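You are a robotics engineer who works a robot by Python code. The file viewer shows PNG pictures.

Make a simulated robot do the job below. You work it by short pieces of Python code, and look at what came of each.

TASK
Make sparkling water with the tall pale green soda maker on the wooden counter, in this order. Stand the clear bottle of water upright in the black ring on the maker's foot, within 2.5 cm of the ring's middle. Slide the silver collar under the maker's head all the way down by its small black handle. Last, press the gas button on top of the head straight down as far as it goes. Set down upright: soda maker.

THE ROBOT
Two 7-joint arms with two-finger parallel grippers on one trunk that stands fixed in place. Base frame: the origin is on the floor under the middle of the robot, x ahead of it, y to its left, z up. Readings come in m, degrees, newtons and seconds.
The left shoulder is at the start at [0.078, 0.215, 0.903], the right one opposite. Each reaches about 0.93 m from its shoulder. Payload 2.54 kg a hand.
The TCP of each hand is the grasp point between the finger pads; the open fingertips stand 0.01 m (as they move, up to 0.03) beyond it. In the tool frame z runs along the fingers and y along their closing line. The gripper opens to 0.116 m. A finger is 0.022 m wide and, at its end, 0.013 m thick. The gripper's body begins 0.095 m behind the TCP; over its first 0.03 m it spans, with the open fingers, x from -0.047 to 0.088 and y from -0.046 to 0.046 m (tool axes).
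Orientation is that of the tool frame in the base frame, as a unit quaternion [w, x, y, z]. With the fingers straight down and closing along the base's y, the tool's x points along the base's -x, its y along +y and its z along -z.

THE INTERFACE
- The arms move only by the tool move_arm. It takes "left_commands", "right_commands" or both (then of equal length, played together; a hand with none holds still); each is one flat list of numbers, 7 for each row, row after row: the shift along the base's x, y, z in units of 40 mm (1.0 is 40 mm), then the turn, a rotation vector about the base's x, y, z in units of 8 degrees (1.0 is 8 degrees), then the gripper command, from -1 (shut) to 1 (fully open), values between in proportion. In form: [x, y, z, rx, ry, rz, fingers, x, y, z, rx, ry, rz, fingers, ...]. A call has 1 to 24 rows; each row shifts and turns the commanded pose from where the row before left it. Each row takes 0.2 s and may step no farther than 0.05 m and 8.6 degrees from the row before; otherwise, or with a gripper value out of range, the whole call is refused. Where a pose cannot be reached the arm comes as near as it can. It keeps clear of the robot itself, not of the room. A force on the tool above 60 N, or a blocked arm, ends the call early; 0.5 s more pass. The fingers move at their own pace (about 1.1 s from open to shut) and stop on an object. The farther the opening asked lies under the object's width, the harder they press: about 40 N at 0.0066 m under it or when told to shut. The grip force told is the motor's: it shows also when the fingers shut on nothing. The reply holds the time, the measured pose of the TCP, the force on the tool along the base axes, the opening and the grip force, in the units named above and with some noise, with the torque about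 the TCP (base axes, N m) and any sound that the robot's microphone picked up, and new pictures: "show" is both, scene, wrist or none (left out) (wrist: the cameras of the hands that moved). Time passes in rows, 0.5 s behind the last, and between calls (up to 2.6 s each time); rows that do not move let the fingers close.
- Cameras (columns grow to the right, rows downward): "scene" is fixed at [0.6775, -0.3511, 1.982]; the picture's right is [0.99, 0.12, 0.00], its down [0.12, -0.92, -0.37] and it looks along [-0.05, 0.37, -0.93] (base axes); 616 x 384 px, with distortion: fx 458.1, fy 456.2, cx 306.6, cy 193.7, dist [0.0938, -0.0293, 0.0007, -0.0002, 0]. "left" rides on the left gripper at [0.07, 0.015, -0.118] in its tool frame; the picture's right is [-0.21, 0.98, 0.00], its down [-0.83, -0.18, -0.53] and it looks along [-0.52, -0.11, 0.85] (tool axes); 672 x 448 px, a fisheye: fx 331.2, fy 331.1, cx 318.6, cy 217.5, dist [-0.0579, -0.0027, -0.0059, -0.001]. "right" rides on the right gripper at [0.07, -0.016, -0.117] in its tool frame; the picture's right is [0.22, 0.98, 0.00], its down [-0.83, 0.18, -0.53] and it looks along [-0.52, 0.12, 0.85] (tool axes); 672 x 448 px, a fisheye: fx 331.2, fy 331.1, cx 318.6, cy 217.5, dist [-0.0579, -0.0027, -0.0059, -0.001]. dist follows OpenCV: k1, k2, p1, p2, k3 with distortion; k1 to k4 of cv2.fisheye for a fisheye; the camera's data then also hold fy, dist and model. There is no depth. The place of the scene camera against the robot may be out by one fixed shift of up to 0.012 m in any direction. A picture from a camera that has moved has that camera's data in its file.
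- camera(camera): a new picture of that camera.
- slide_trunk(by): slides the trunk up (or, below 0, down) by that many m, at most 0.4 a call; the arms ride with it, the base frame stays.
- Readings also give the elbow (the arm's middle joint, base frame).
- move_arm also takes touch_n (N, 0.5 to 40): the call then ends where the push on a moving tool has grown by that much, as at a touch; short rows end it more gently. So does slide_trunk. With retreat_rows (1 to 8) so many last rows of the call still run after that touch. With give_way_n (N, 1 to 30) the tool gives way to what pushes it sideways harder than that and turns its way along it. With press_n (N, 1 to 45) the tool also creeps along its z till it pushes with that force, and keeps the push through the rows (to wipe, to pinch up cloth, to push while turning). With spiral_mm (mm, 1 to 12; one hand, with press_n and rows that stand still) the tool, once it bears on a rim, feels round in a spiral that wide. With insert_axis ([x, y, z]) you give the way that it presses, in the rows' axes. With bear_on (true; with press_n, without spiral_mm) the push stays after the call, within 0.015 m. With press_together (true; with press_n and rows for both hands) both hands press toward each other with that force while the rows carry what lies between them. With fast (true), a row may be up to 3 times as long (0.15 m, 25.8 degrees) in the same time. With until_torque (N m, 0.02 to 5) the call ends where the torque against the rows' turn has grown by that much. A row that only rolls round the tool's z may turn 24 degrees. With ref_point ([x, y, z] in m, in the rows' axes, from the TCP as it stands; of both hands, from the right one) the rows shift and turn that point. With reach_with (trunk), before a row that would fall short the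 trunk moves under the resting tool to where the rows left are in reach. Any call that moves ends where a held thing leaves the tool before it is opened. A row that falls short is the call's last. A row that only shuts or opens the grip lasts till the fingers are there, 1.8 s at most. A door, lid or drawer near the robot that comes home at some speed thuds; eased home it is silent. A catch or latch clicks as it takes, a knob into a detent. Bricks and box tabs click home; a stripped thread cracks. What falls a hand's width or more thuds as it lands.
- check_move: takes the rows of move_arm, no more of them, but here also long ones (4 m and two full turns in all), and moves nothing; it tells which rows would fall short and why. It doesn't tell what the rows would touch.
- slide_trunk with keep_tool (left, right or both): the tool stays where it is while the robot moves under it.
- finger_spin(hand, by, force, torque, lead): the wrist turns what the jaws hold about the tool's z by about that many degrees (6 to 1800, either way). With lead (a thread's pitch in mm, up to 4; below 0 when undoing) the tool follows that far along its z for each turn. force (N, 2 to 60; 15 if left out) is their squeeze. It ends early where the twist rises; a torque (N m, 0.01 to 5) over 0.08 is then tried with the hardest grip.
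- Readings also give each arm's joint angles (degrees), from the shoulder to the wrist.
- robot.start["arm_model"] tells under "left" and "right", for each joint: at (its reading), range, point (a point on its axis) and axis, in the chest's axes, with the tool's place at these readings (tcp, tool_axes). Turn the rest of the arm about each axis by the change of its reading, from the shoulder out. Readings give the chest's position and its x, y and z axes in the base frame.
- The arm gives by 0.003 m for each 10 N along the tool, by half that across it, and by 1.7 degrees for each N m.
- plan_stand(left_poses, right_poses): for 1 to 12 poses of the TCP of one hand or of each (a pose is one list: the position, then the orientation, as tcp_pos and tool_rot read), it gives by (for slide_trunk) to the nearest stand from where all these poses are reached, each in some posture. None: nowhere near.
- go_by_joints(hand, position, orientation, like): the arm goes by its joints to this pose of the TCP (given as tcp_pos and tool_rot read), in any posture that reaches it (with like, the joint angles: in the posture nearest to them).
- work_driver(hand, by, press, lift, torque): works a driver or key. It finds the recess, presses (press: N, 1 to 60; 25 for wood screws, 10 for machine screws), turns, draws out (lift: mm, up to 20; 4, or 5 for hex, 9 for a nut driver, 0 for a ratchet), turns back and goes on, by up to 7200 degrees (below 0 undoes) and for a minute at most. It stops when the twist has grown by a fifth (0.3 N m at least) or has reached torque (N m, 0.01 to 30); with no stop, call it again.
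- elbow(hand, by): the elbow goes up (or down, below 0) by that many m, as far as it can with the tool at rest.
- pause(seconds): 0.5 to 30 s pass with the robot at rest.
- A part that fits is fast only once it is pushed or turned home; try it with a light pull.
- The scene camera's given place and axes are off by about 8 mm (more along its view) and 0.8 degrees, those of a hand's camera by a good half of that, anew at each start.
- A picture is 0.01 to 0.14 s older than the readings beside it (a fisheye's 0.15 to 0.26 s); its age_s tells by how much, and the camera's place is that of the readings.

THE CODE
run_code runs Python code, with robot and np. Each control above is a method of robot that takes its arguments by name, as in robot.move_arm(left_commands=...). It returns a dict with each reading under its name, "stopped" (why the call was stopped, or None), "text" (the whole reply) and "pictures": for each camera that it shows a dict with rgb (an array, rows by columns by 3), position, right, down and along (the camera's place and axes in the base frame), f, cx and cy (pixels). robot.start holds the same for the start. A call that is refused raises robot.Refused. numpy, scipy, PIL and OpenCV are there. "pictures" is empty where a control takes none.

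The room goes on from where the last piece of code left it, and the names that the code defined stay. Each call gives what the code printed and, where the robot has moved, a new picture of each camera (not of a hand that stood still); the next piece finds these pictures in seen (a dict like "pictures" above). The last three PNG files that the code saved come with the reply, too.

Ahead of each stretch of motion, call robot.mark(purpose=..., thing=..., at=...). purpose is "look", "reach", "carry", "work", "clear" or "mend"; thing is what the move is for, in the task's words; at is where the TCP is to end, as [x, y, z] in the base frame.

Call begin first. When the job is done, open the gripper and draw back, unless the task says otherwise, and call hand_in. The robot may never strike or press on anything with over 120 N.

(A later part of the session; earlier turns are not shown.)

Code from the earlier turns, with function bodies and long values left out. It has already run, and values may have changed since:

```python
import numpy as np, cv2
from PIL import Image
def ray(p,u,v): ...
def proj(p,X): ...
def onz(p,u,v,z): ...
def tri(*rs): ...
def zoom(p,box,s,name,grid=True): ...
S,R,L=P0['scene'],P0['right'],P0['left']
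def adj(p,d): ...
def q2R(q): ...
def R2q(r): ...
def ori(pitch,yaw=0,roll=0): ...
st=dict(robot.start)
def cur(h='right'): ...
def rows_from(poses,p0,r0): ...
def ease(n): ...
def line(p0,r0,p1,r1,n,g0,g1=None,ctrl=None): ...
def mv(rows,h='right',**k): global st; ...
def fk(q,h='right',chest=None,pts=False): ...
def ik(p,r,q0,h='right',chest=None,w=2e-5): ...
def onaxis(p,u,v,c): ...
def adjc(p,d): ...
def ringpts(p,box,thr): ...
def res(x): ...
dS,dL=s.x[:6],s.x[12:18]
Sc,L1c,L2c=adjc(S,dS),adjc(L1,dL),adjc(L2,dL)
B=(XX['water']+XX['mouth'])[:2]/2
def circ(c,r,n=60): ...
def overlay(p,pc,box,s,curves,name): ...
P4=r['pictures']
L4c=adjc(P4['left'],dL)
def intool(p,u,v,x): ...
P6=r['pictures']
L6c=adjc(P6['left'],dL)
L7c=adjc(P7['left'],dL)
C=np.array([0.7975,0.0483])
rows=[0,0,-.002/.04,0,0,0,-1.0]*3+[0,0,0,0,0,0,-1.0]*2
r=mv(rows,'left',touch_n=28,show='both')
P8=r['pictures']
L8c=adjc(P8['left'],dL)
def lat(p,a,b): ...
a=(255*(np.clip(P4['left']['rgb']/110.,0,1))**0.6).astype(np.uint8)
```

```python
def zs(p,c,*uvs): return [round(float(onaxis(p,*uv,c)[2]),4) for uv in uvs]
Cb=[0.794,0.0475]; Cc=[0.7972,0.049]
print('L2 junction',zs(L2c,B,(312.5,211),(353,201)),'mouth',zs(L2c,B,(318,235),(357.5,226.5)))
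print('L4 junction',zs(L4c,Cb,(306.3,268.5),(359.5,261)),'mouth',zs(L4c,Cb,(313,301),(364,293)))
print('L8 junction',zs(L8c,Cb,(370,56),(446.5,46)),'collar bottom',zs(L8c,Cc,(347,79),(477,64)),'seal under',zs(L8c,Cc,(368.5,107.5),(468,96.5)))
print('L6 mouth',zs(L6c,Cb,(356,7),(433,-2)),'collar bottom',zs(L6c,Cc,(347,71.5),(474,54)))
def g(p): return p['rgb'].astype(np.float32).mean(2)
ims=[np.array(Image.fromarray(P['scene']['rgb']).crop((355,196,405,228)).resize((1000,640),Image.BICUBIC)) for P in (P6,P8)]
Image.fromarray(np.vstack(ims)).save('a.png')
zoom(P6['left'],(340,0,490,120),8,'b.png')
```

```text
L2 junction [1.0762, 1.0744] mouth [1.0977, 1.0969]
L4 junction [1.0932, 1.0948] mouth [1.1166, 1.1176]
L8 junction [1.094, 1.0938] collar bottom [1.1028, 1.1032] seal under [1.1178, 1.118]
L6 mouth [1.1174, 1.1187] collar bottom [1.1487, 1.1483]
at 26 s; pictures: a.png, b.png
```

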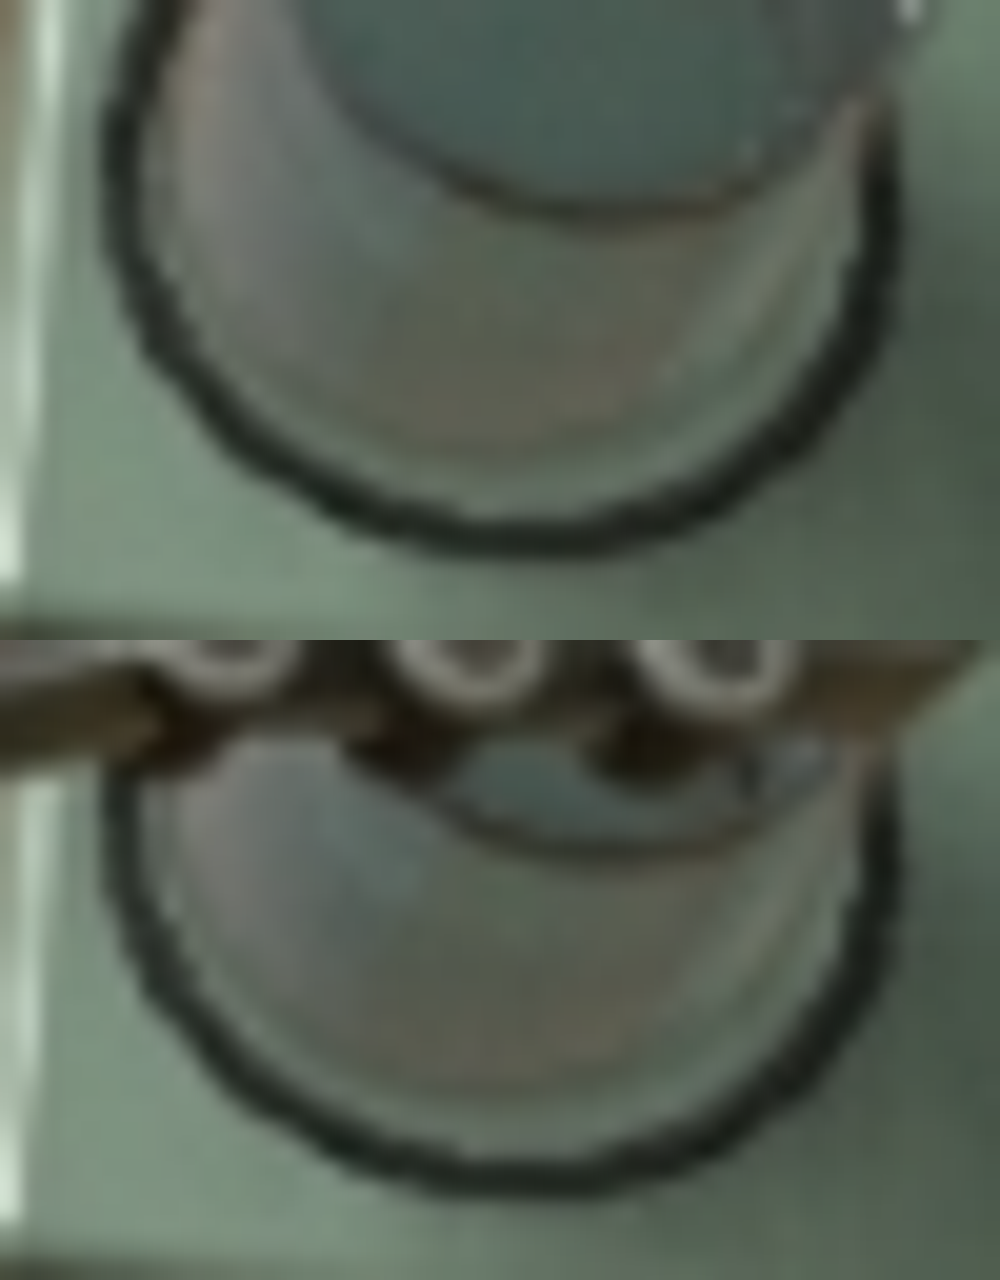

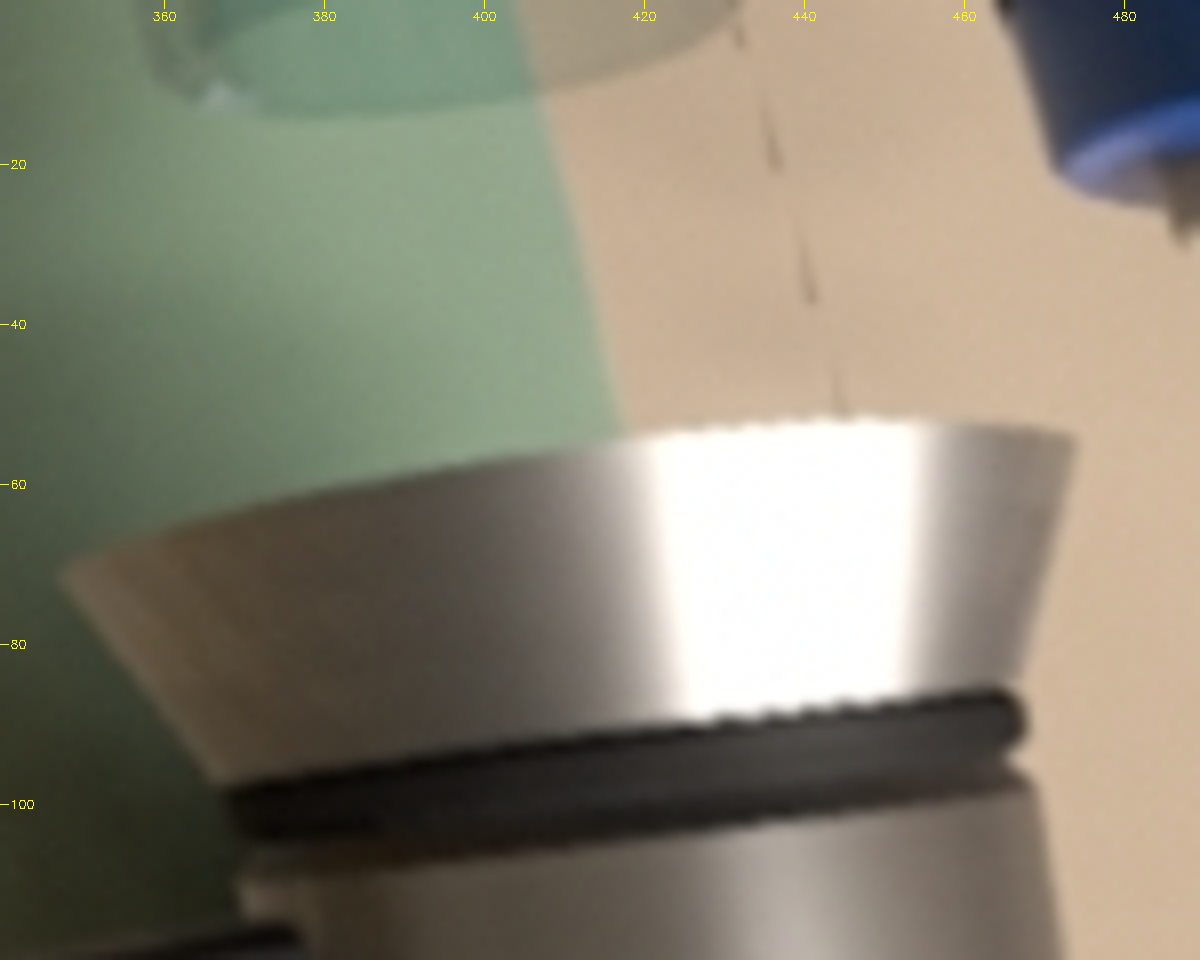

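```python
p0,r0=cur('left')
Rb=ori(22,-10); zb=Rb.as_matrix()[:,2]
A=np.array([0.70,0.035,1.21])
p1=p0+[0,0,0.004]
rows=[0,0,0.011/.04,0,0,0,-1.0]+rows_from(line(p1,r0,A,Rb,7,-1.0,ctrl=[0.705,-0.014,1.168]),p1,r0)
c=robot.check_move(left_commands=rows)['text']; print(c)
robot.mark(purpose='clear',thing='small black handle of the silver collar',at=[float(x) for x in A])
r=mv(rows,'left',show='both'); P9=r['pictures']; Image.fromarray(P9['left']['rgb']).save('a.png')
if r['stopped'] is None:
    robot.mark(purpose='reach',thing='gas button',at=[0.808,0.052,1.322])
    r=robot.slide_trunk(by=0.12); st.update(r); print(r['text'])
```

```text
every row is in reach
stopped None | t 27.7 pos [0.7, 0.0362, 1.2107] rot [0.55, 0.074, 0.83, -0.048] F [0.0, 0.5, 0.4] T [0.01, 0.0, -0.03] gap 0.0004 33.0 q [142.1, 19.6, -103.6, 70.0, 88.9, -60.9, 46.8] elbow [0.2875, 0.3137, 1.1662]
["left joints allow a turn about the tool's z of: [210.0, -120.0]"]
clock: 29.7
left_tcp_pos: [0.6992, 0.0352, 1.3299]
left_tool_rot: [0.55, 0.073, 0.83, -0.048]
left_ft_force: [0.2, -0.6, -0.2]
left_wrist_torque: [0.0, 0.0, -0.02]
left_finger_gap: 0.0004
left_gripper_force: 33.7
left_joint angles: [142.2, 19.5, -103.9, 70.2, 88.9, -60.7, 47.1]
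left_elbow: [0.2889, 0.3146, 1.2872]
right_tcp_pos: [0.3552, -0.2148, 1.2452]
right_tool_rot: [0.001, 0.001, 1.0, 0.0]
right_ft_force: [0.2, 0.5, 0.3]
right_wrist_torque: [0.02, 0.02, -0.01]
right_finger_gap: 0.1157
right_gripper_force: 0.1
right_joint angles: [-4.8, 146.0, 48.2, 85.5, 151.4, -114.9, 39.2]
right_elbow: [0.1146, -0.3987, 1.3202]
trunk travel left (down, up): [-0.261, 0.028]
chest position: [0.047, 0.0003, 1.0245]
chest axes: [[1.0, 0.0, -0.0002], [0.0, 1.0, 0.0], [0.0002, 0.0, 1.0]]
at 30 s; pictures: scene, right, left, a.png
```

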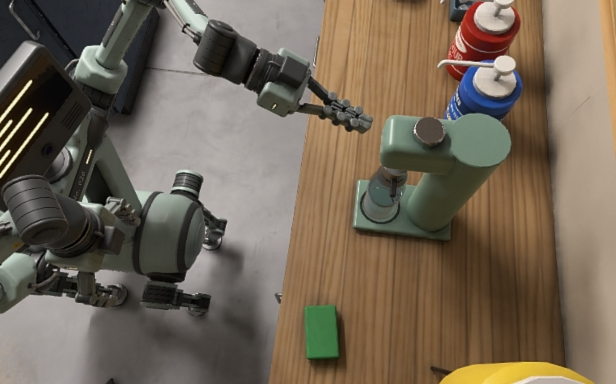

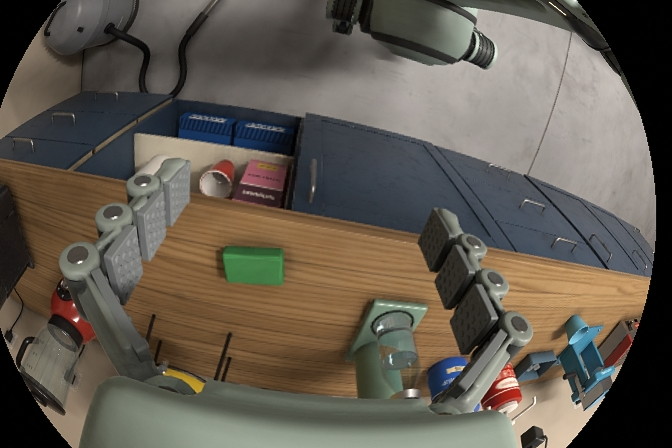

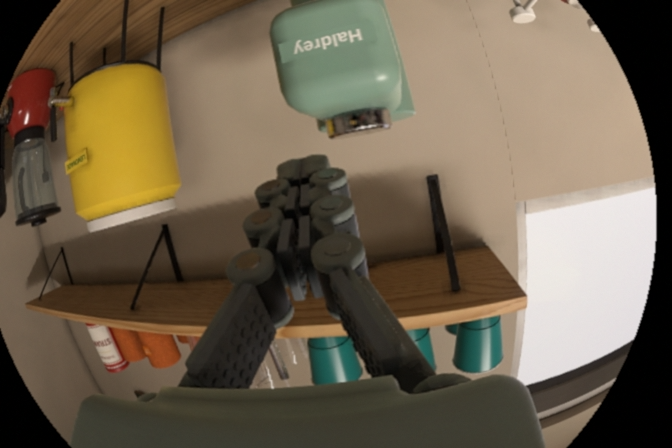

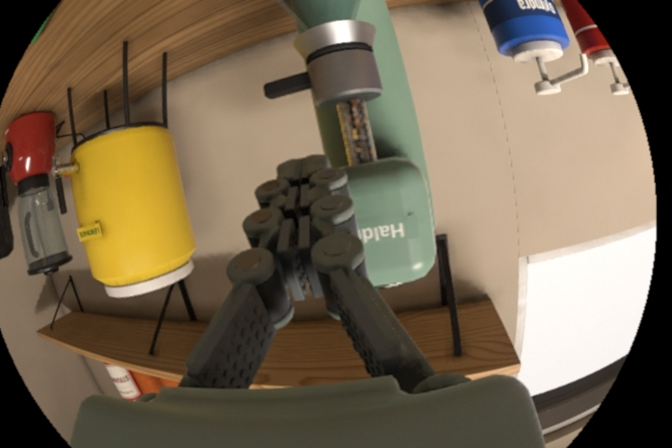

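```python
P10=dict(seen); L9c=adjc(P9['left'],dL); L10c=adjc(P10['left'],dL)
print('handle now',zs(L9c,[0.7945,-0.011],(265,92)),'collar bottom',zs(L9c,Cc,(293.5,42),(376,27)))
zoom(P10['left'],(270,60,430,190),7,'a.png'); zoom(P9['left'],(250,0,410,170),6,'b.png')
print(tri(ray(L10c,359.5,131),ray(Sc,428.7,129.5)))
print(onaxis(L10c,328,137,[.824,.049]),onaxis(L10c,391,125,[.824,.049]))
```

```text
handle now [1.1304] collar bottom [1.0995, 1.1007]
(array([0.8231, 0.0484, 1.292 ]), [0.0007, 0.0007])
[0.8187 0.0245 1.2924] [0.8245 0.0741 1.2922]
at 30 s; pictures: a.png, b.png
```

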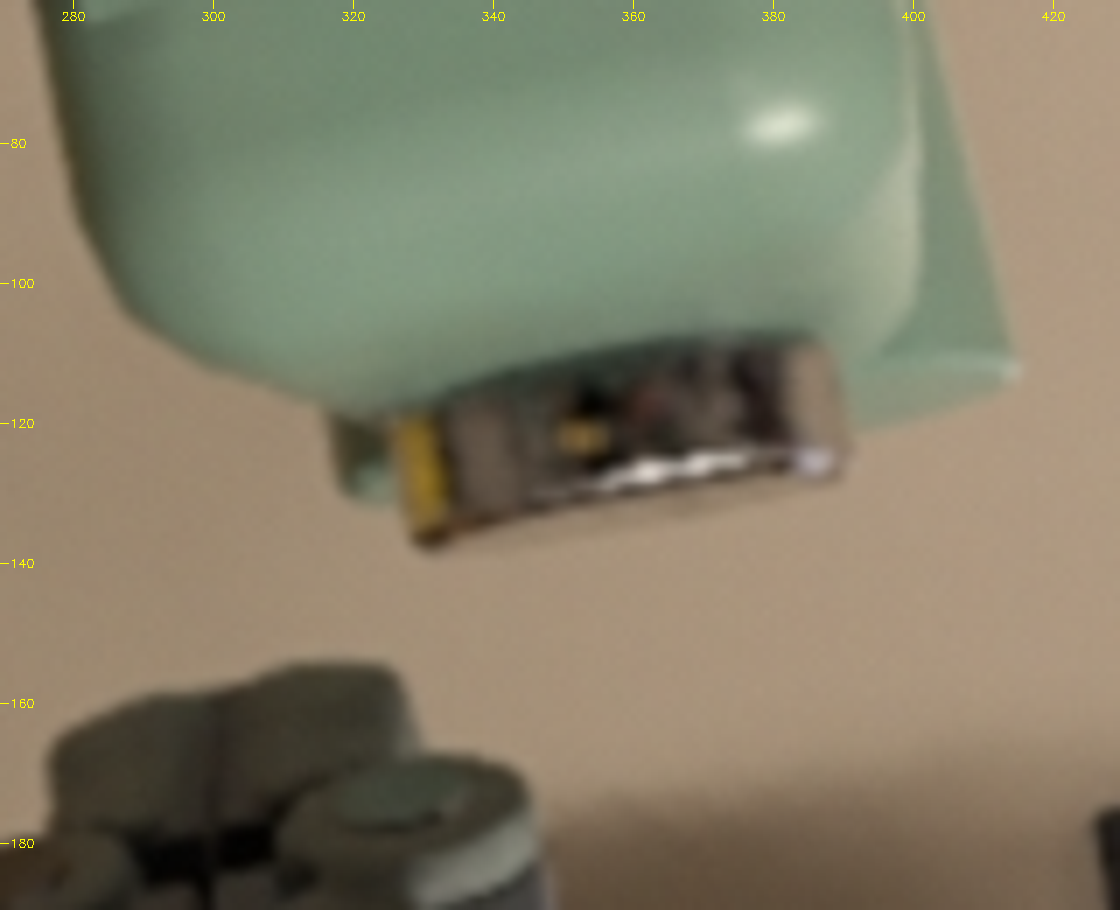

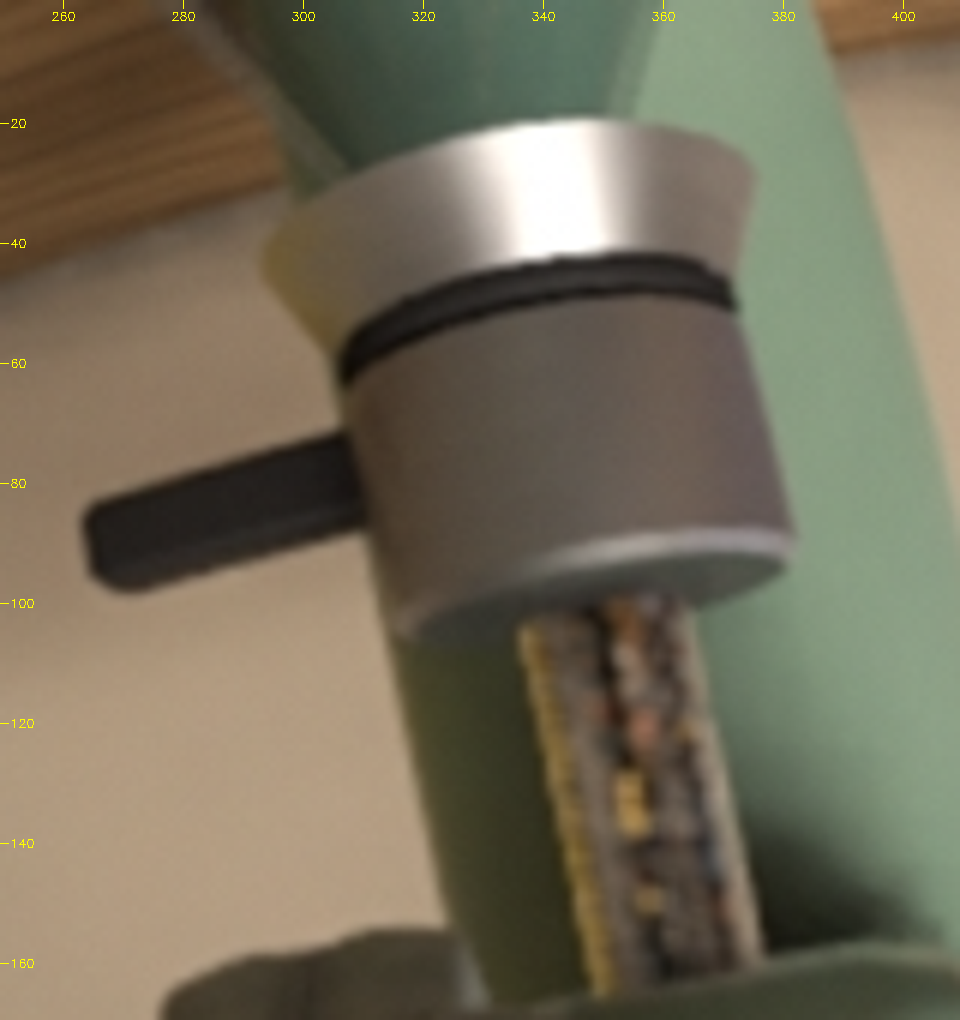

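```python
p0,r0=cur('left')
hb=np.array([zb[0],zb[1],0]);hb/=np.linalg.norm(hb)
Bt=np.array([0.8235,0.0485,1.321])-0.013*hb
rows=rows_from(line(p0,r0,Bt,Rb,6,-1.0,ctrl=[0.77,0.048,1.332]),p0,r0)
down=[0,0,-.003/.04,0,0,0,-1.0]*10
c=robot.check_move(left_commands=rows+down)['text']; print(c)
robot.mark(purpose='reach',thing='gas button',at=[float(x) for x in Bt])
r=mv(rows,'left',show='both'); P11=r['pictures']; zoom(P11['left'],(200,40,440,260),4,'a.png')
p1,_=cur('left')
if r['stopped'] is None and np.linalg.norm(p1-Bt)<.005:
    robot.mark(purpose='work',thing='gas button',at=[float(Bt[0]),float(Bt[1]),1.299])
    r=mv(down+[0,0,0,0,0,0,-1.0]*2,'left',touch_n=30,show='both'); P12=r['pictures']
    zoom(P12['left'],(200,40,440,260),4,'b.png'); zoom(P12['scene'],(360,90,470,180),9,'c.png')
```

```text
every row is in reach
stopped None | t 31.4 pos [0.8121, 0.0504, 1.3213] rot [0.558, 0.071, 0.826, -0.048] F [0.0, 0.7, -0.9] T [0.02, 0.03, 0.0] gap 0.0004 33.1 q [130.5, 9.2, -101.1, 42.0, 91.0, -54.7, 29.0] elbow [0.3454, 0.2513, 1.2485]
["left joints allow a turn about the tool's z of: [200.0, -140.0]"]
stopped None | t 33.9 pos [0.8093, 0.0507, 1.3063] rot [0.581, 0.073, 0.809, -0.051] F [4.8, -1.4, 20.0] T [-0.12, -0.58, -0.03] gap 0.0004 33.6 q [131.3, 13.4, -105.0, 51.9, 86.8, -49.3, 37.3] elbow [0.3403, 0.2756, 1.2455]
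["left joints allow a turn about the tool's z of: [200.0, -130.0]", 'heard: click']
at 34 s; pictures: scene, left, a.png, b.png, c.png
```

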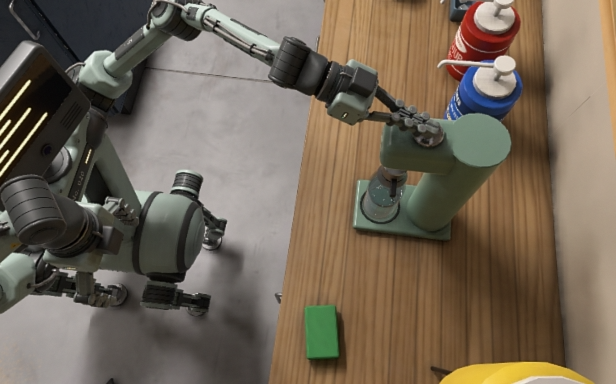

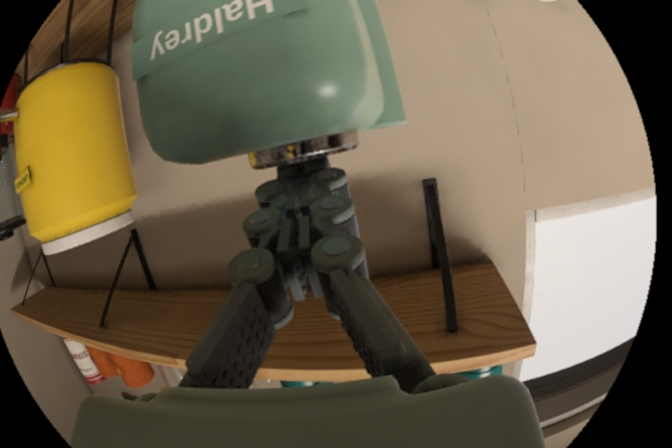

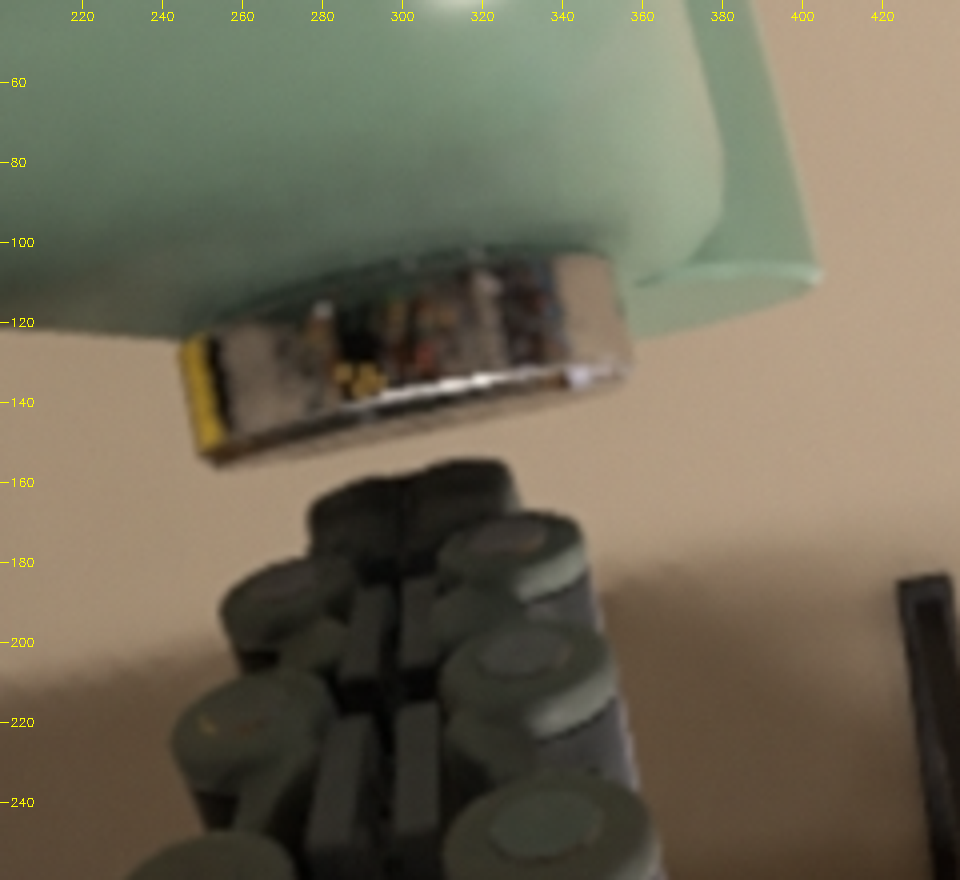

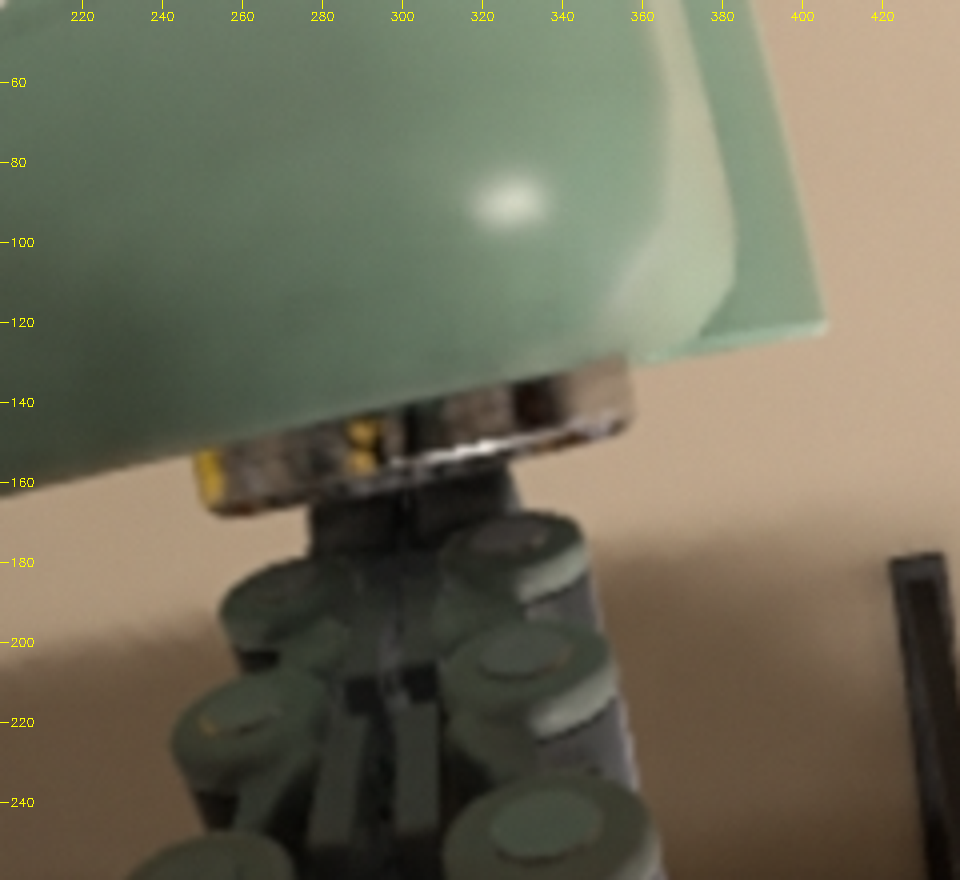

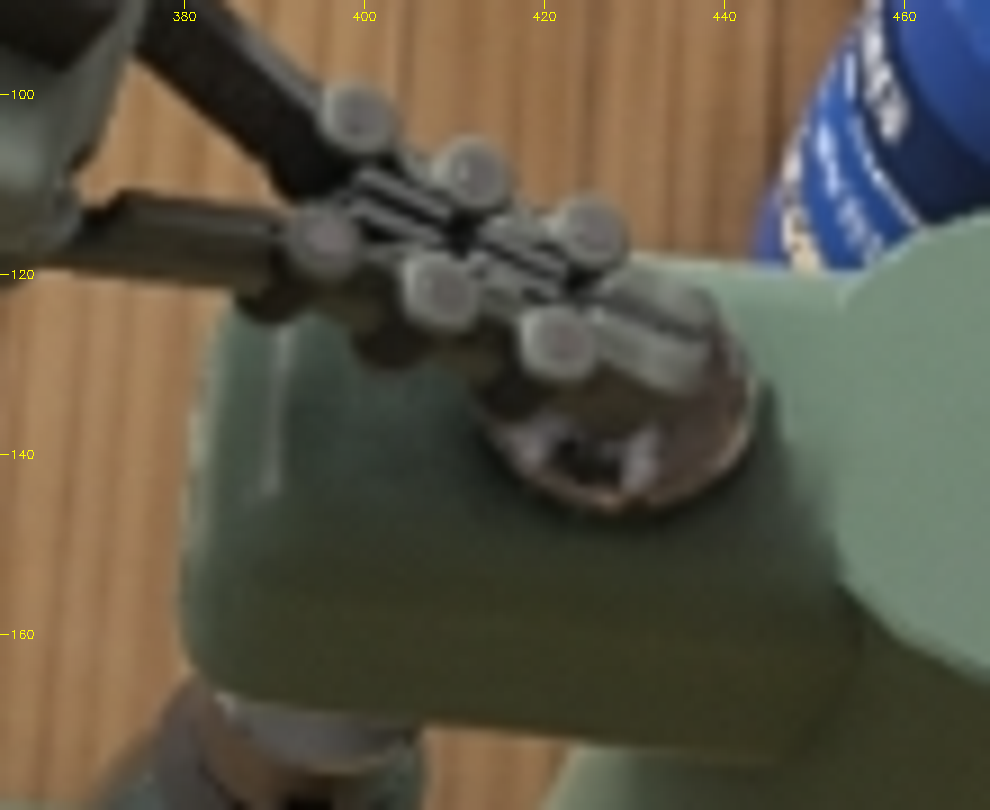

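```python
r=mv([0,0,-.003/.04,0,0,0,-1.0]*2+[0,0,0,0,0,0,-1.0]*2,'left',touch_n=15,show='both'); P13=r['pictures']
zoom(P13['left'],(200,40,440,260),4,'b.png'); zoom(P13['scene'],(345,110,460,235),8,'c.png')
for P in (P11,P12,P13):
    print(adjc(P['left'],dL)['position'])
```

```text
stopped None | t 34.9 pos [0.8089, 0.0505, 1.3057] rot [0.586, 0.073, 0.805, -0.053] F [8.3, -1.2, 28.1] T [-0.13, -0.85, -0.05] gap 0.0004 34.1 q [131.3, 14.2, -105.2, 53.4, 85.6, -48.3, 38.9] elbow [0.3429, 0.2805, 1.2452]
["left joints allow a turn about the tool's z of: [200.0, -130.0]"]
[0.6809 0.0945 1.3049]
[0.6788 0.0948 1.2821]
[0.6781 0.094  1.279 ]
at 35 s; pictures: scene, b.png, c.png
```

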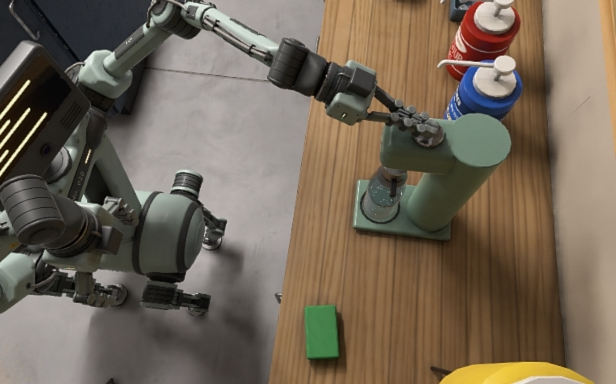

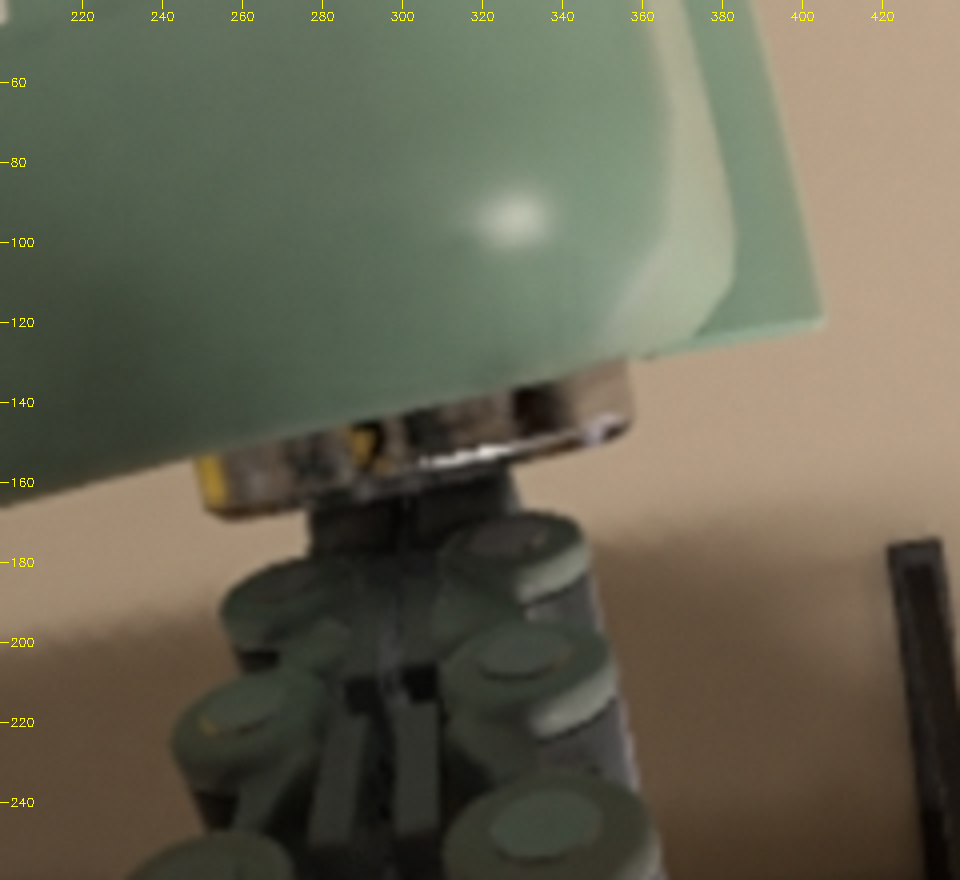

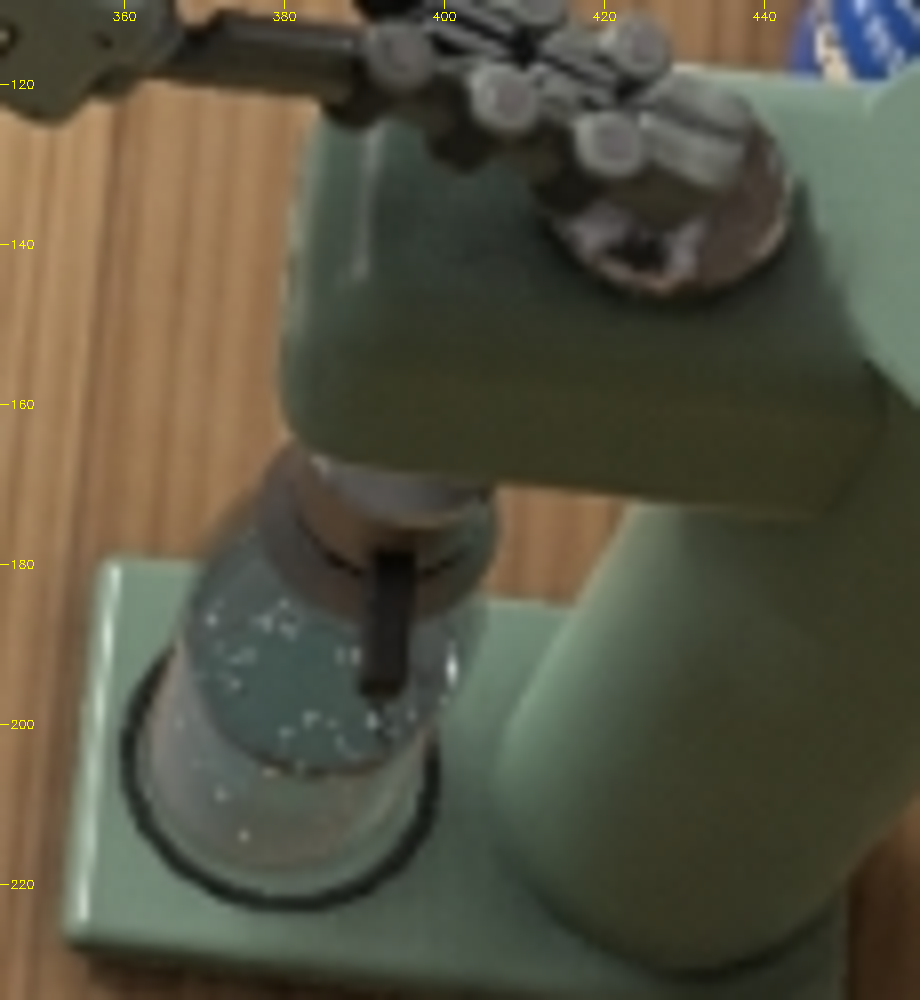

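```python
E=np.array([0.655,0.095,1.335])
p1=Bt+[0,0,0.004]
up=[0,0,.012/.04,0,0,0,-1.0,0,0,.016/.04,0,0,0,-1.0,0,0,.012/.04,0,0,0,-1.0]
poses=line(p1,Rb,E,Rb,7,-1.0,ctrl=[0.77,0.058,1.345])
poses=[(p,rr,g_) for (p,rr,_),g_ in zip(poses,[-1,-1,1,1,1,1,1])]
rows=up+rows_from(poses,p1,Rb)+[0,0,0,0,0,0,1.0]
print(robot.check_move(left_commands=rows)['text'])
robot.mark(purpose='clear',thing='gas button',at=[float(x) for x in E])
r=mv(rows,'left',show='both'); P14=r['pictures']
zoom(P14['scene'],(335,100,525,250),6,'a.png')
ov=np.abs(P14['scene']['rgb'].astype(int)-S['rgb'].astype(int)).sum(2).clip(0,255).astype(np.uint8)
zoom(np.dstack([ov]*3),(270,0,616,384),3,'b.png')
```

```text
every row is in reach
stopped None | t 37.6 pos [0.6565, 0.095, 1.3343] rot [0.556, 0.069, 0.827, -0.048] F [-0.3, 0.0, 0.3] T [0.01, 0.04, 0.01] gap 0.1158 0.1 q [145.8, 30.7, -102.6, 82.0, 88.1, -63.2, 47.9] elbow [0.2559, 0.3783, 1.2803]
["left joints allow a turn about the tool's z of: [220.0, -120.0]"]
at 38 s; pictures: scene, left, a.png, b.png
```

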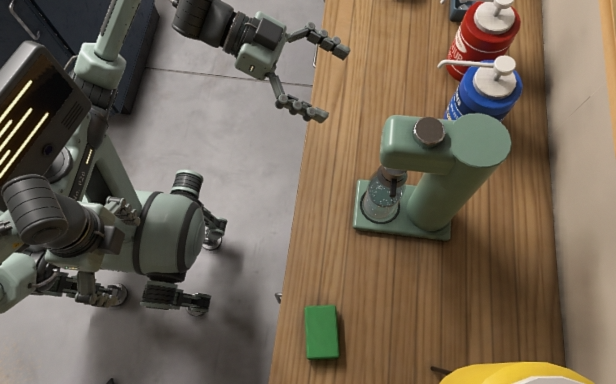

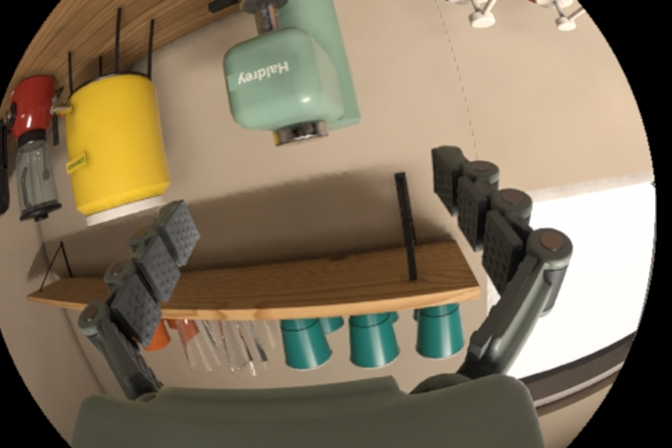

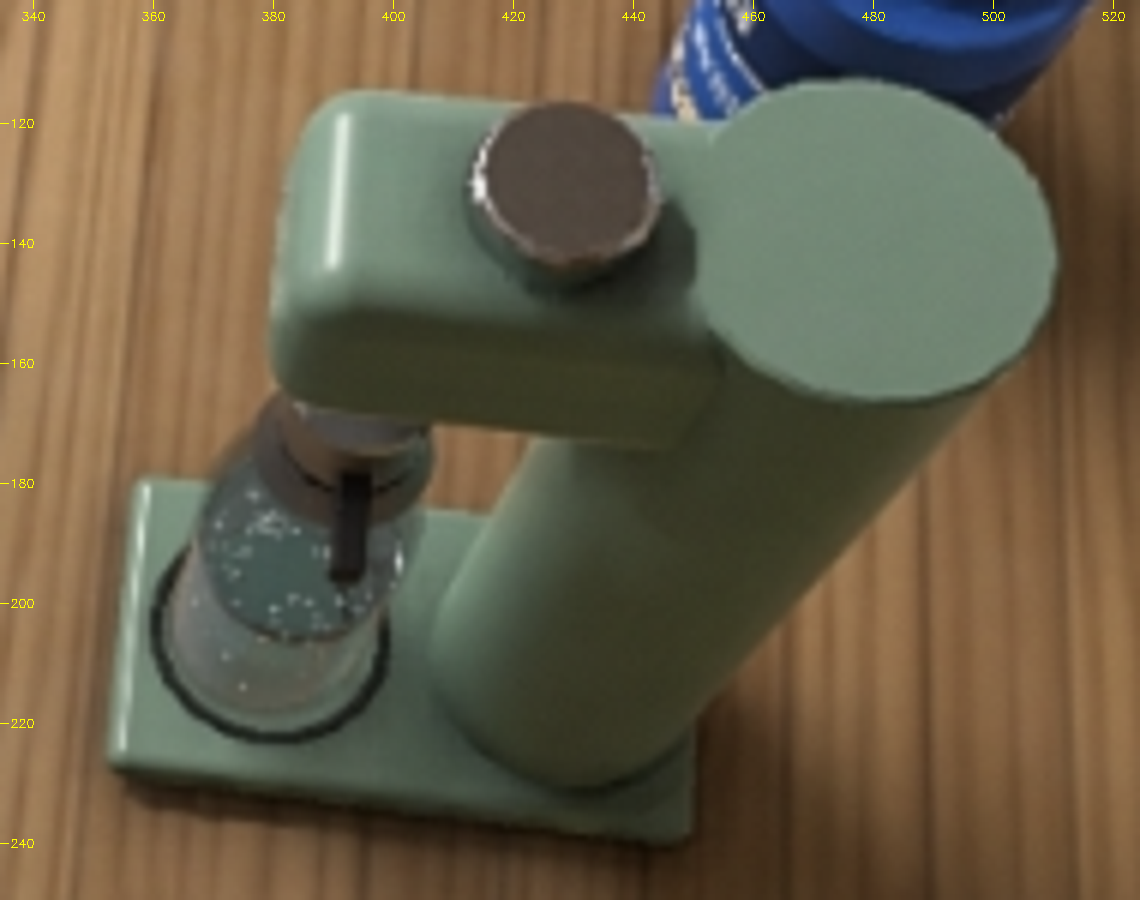

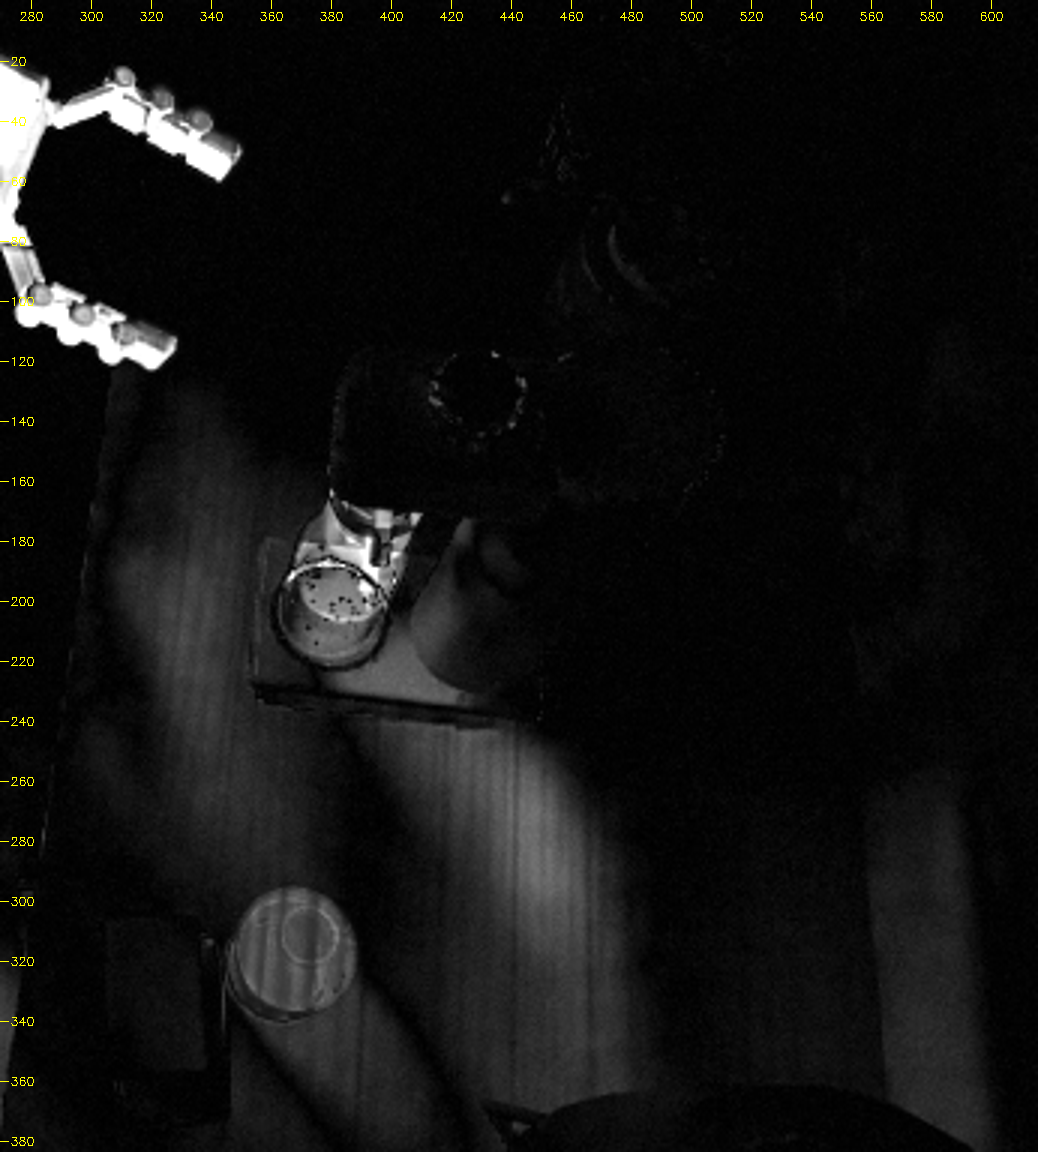

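Request:
hand_in()

```text
Handed in.
```

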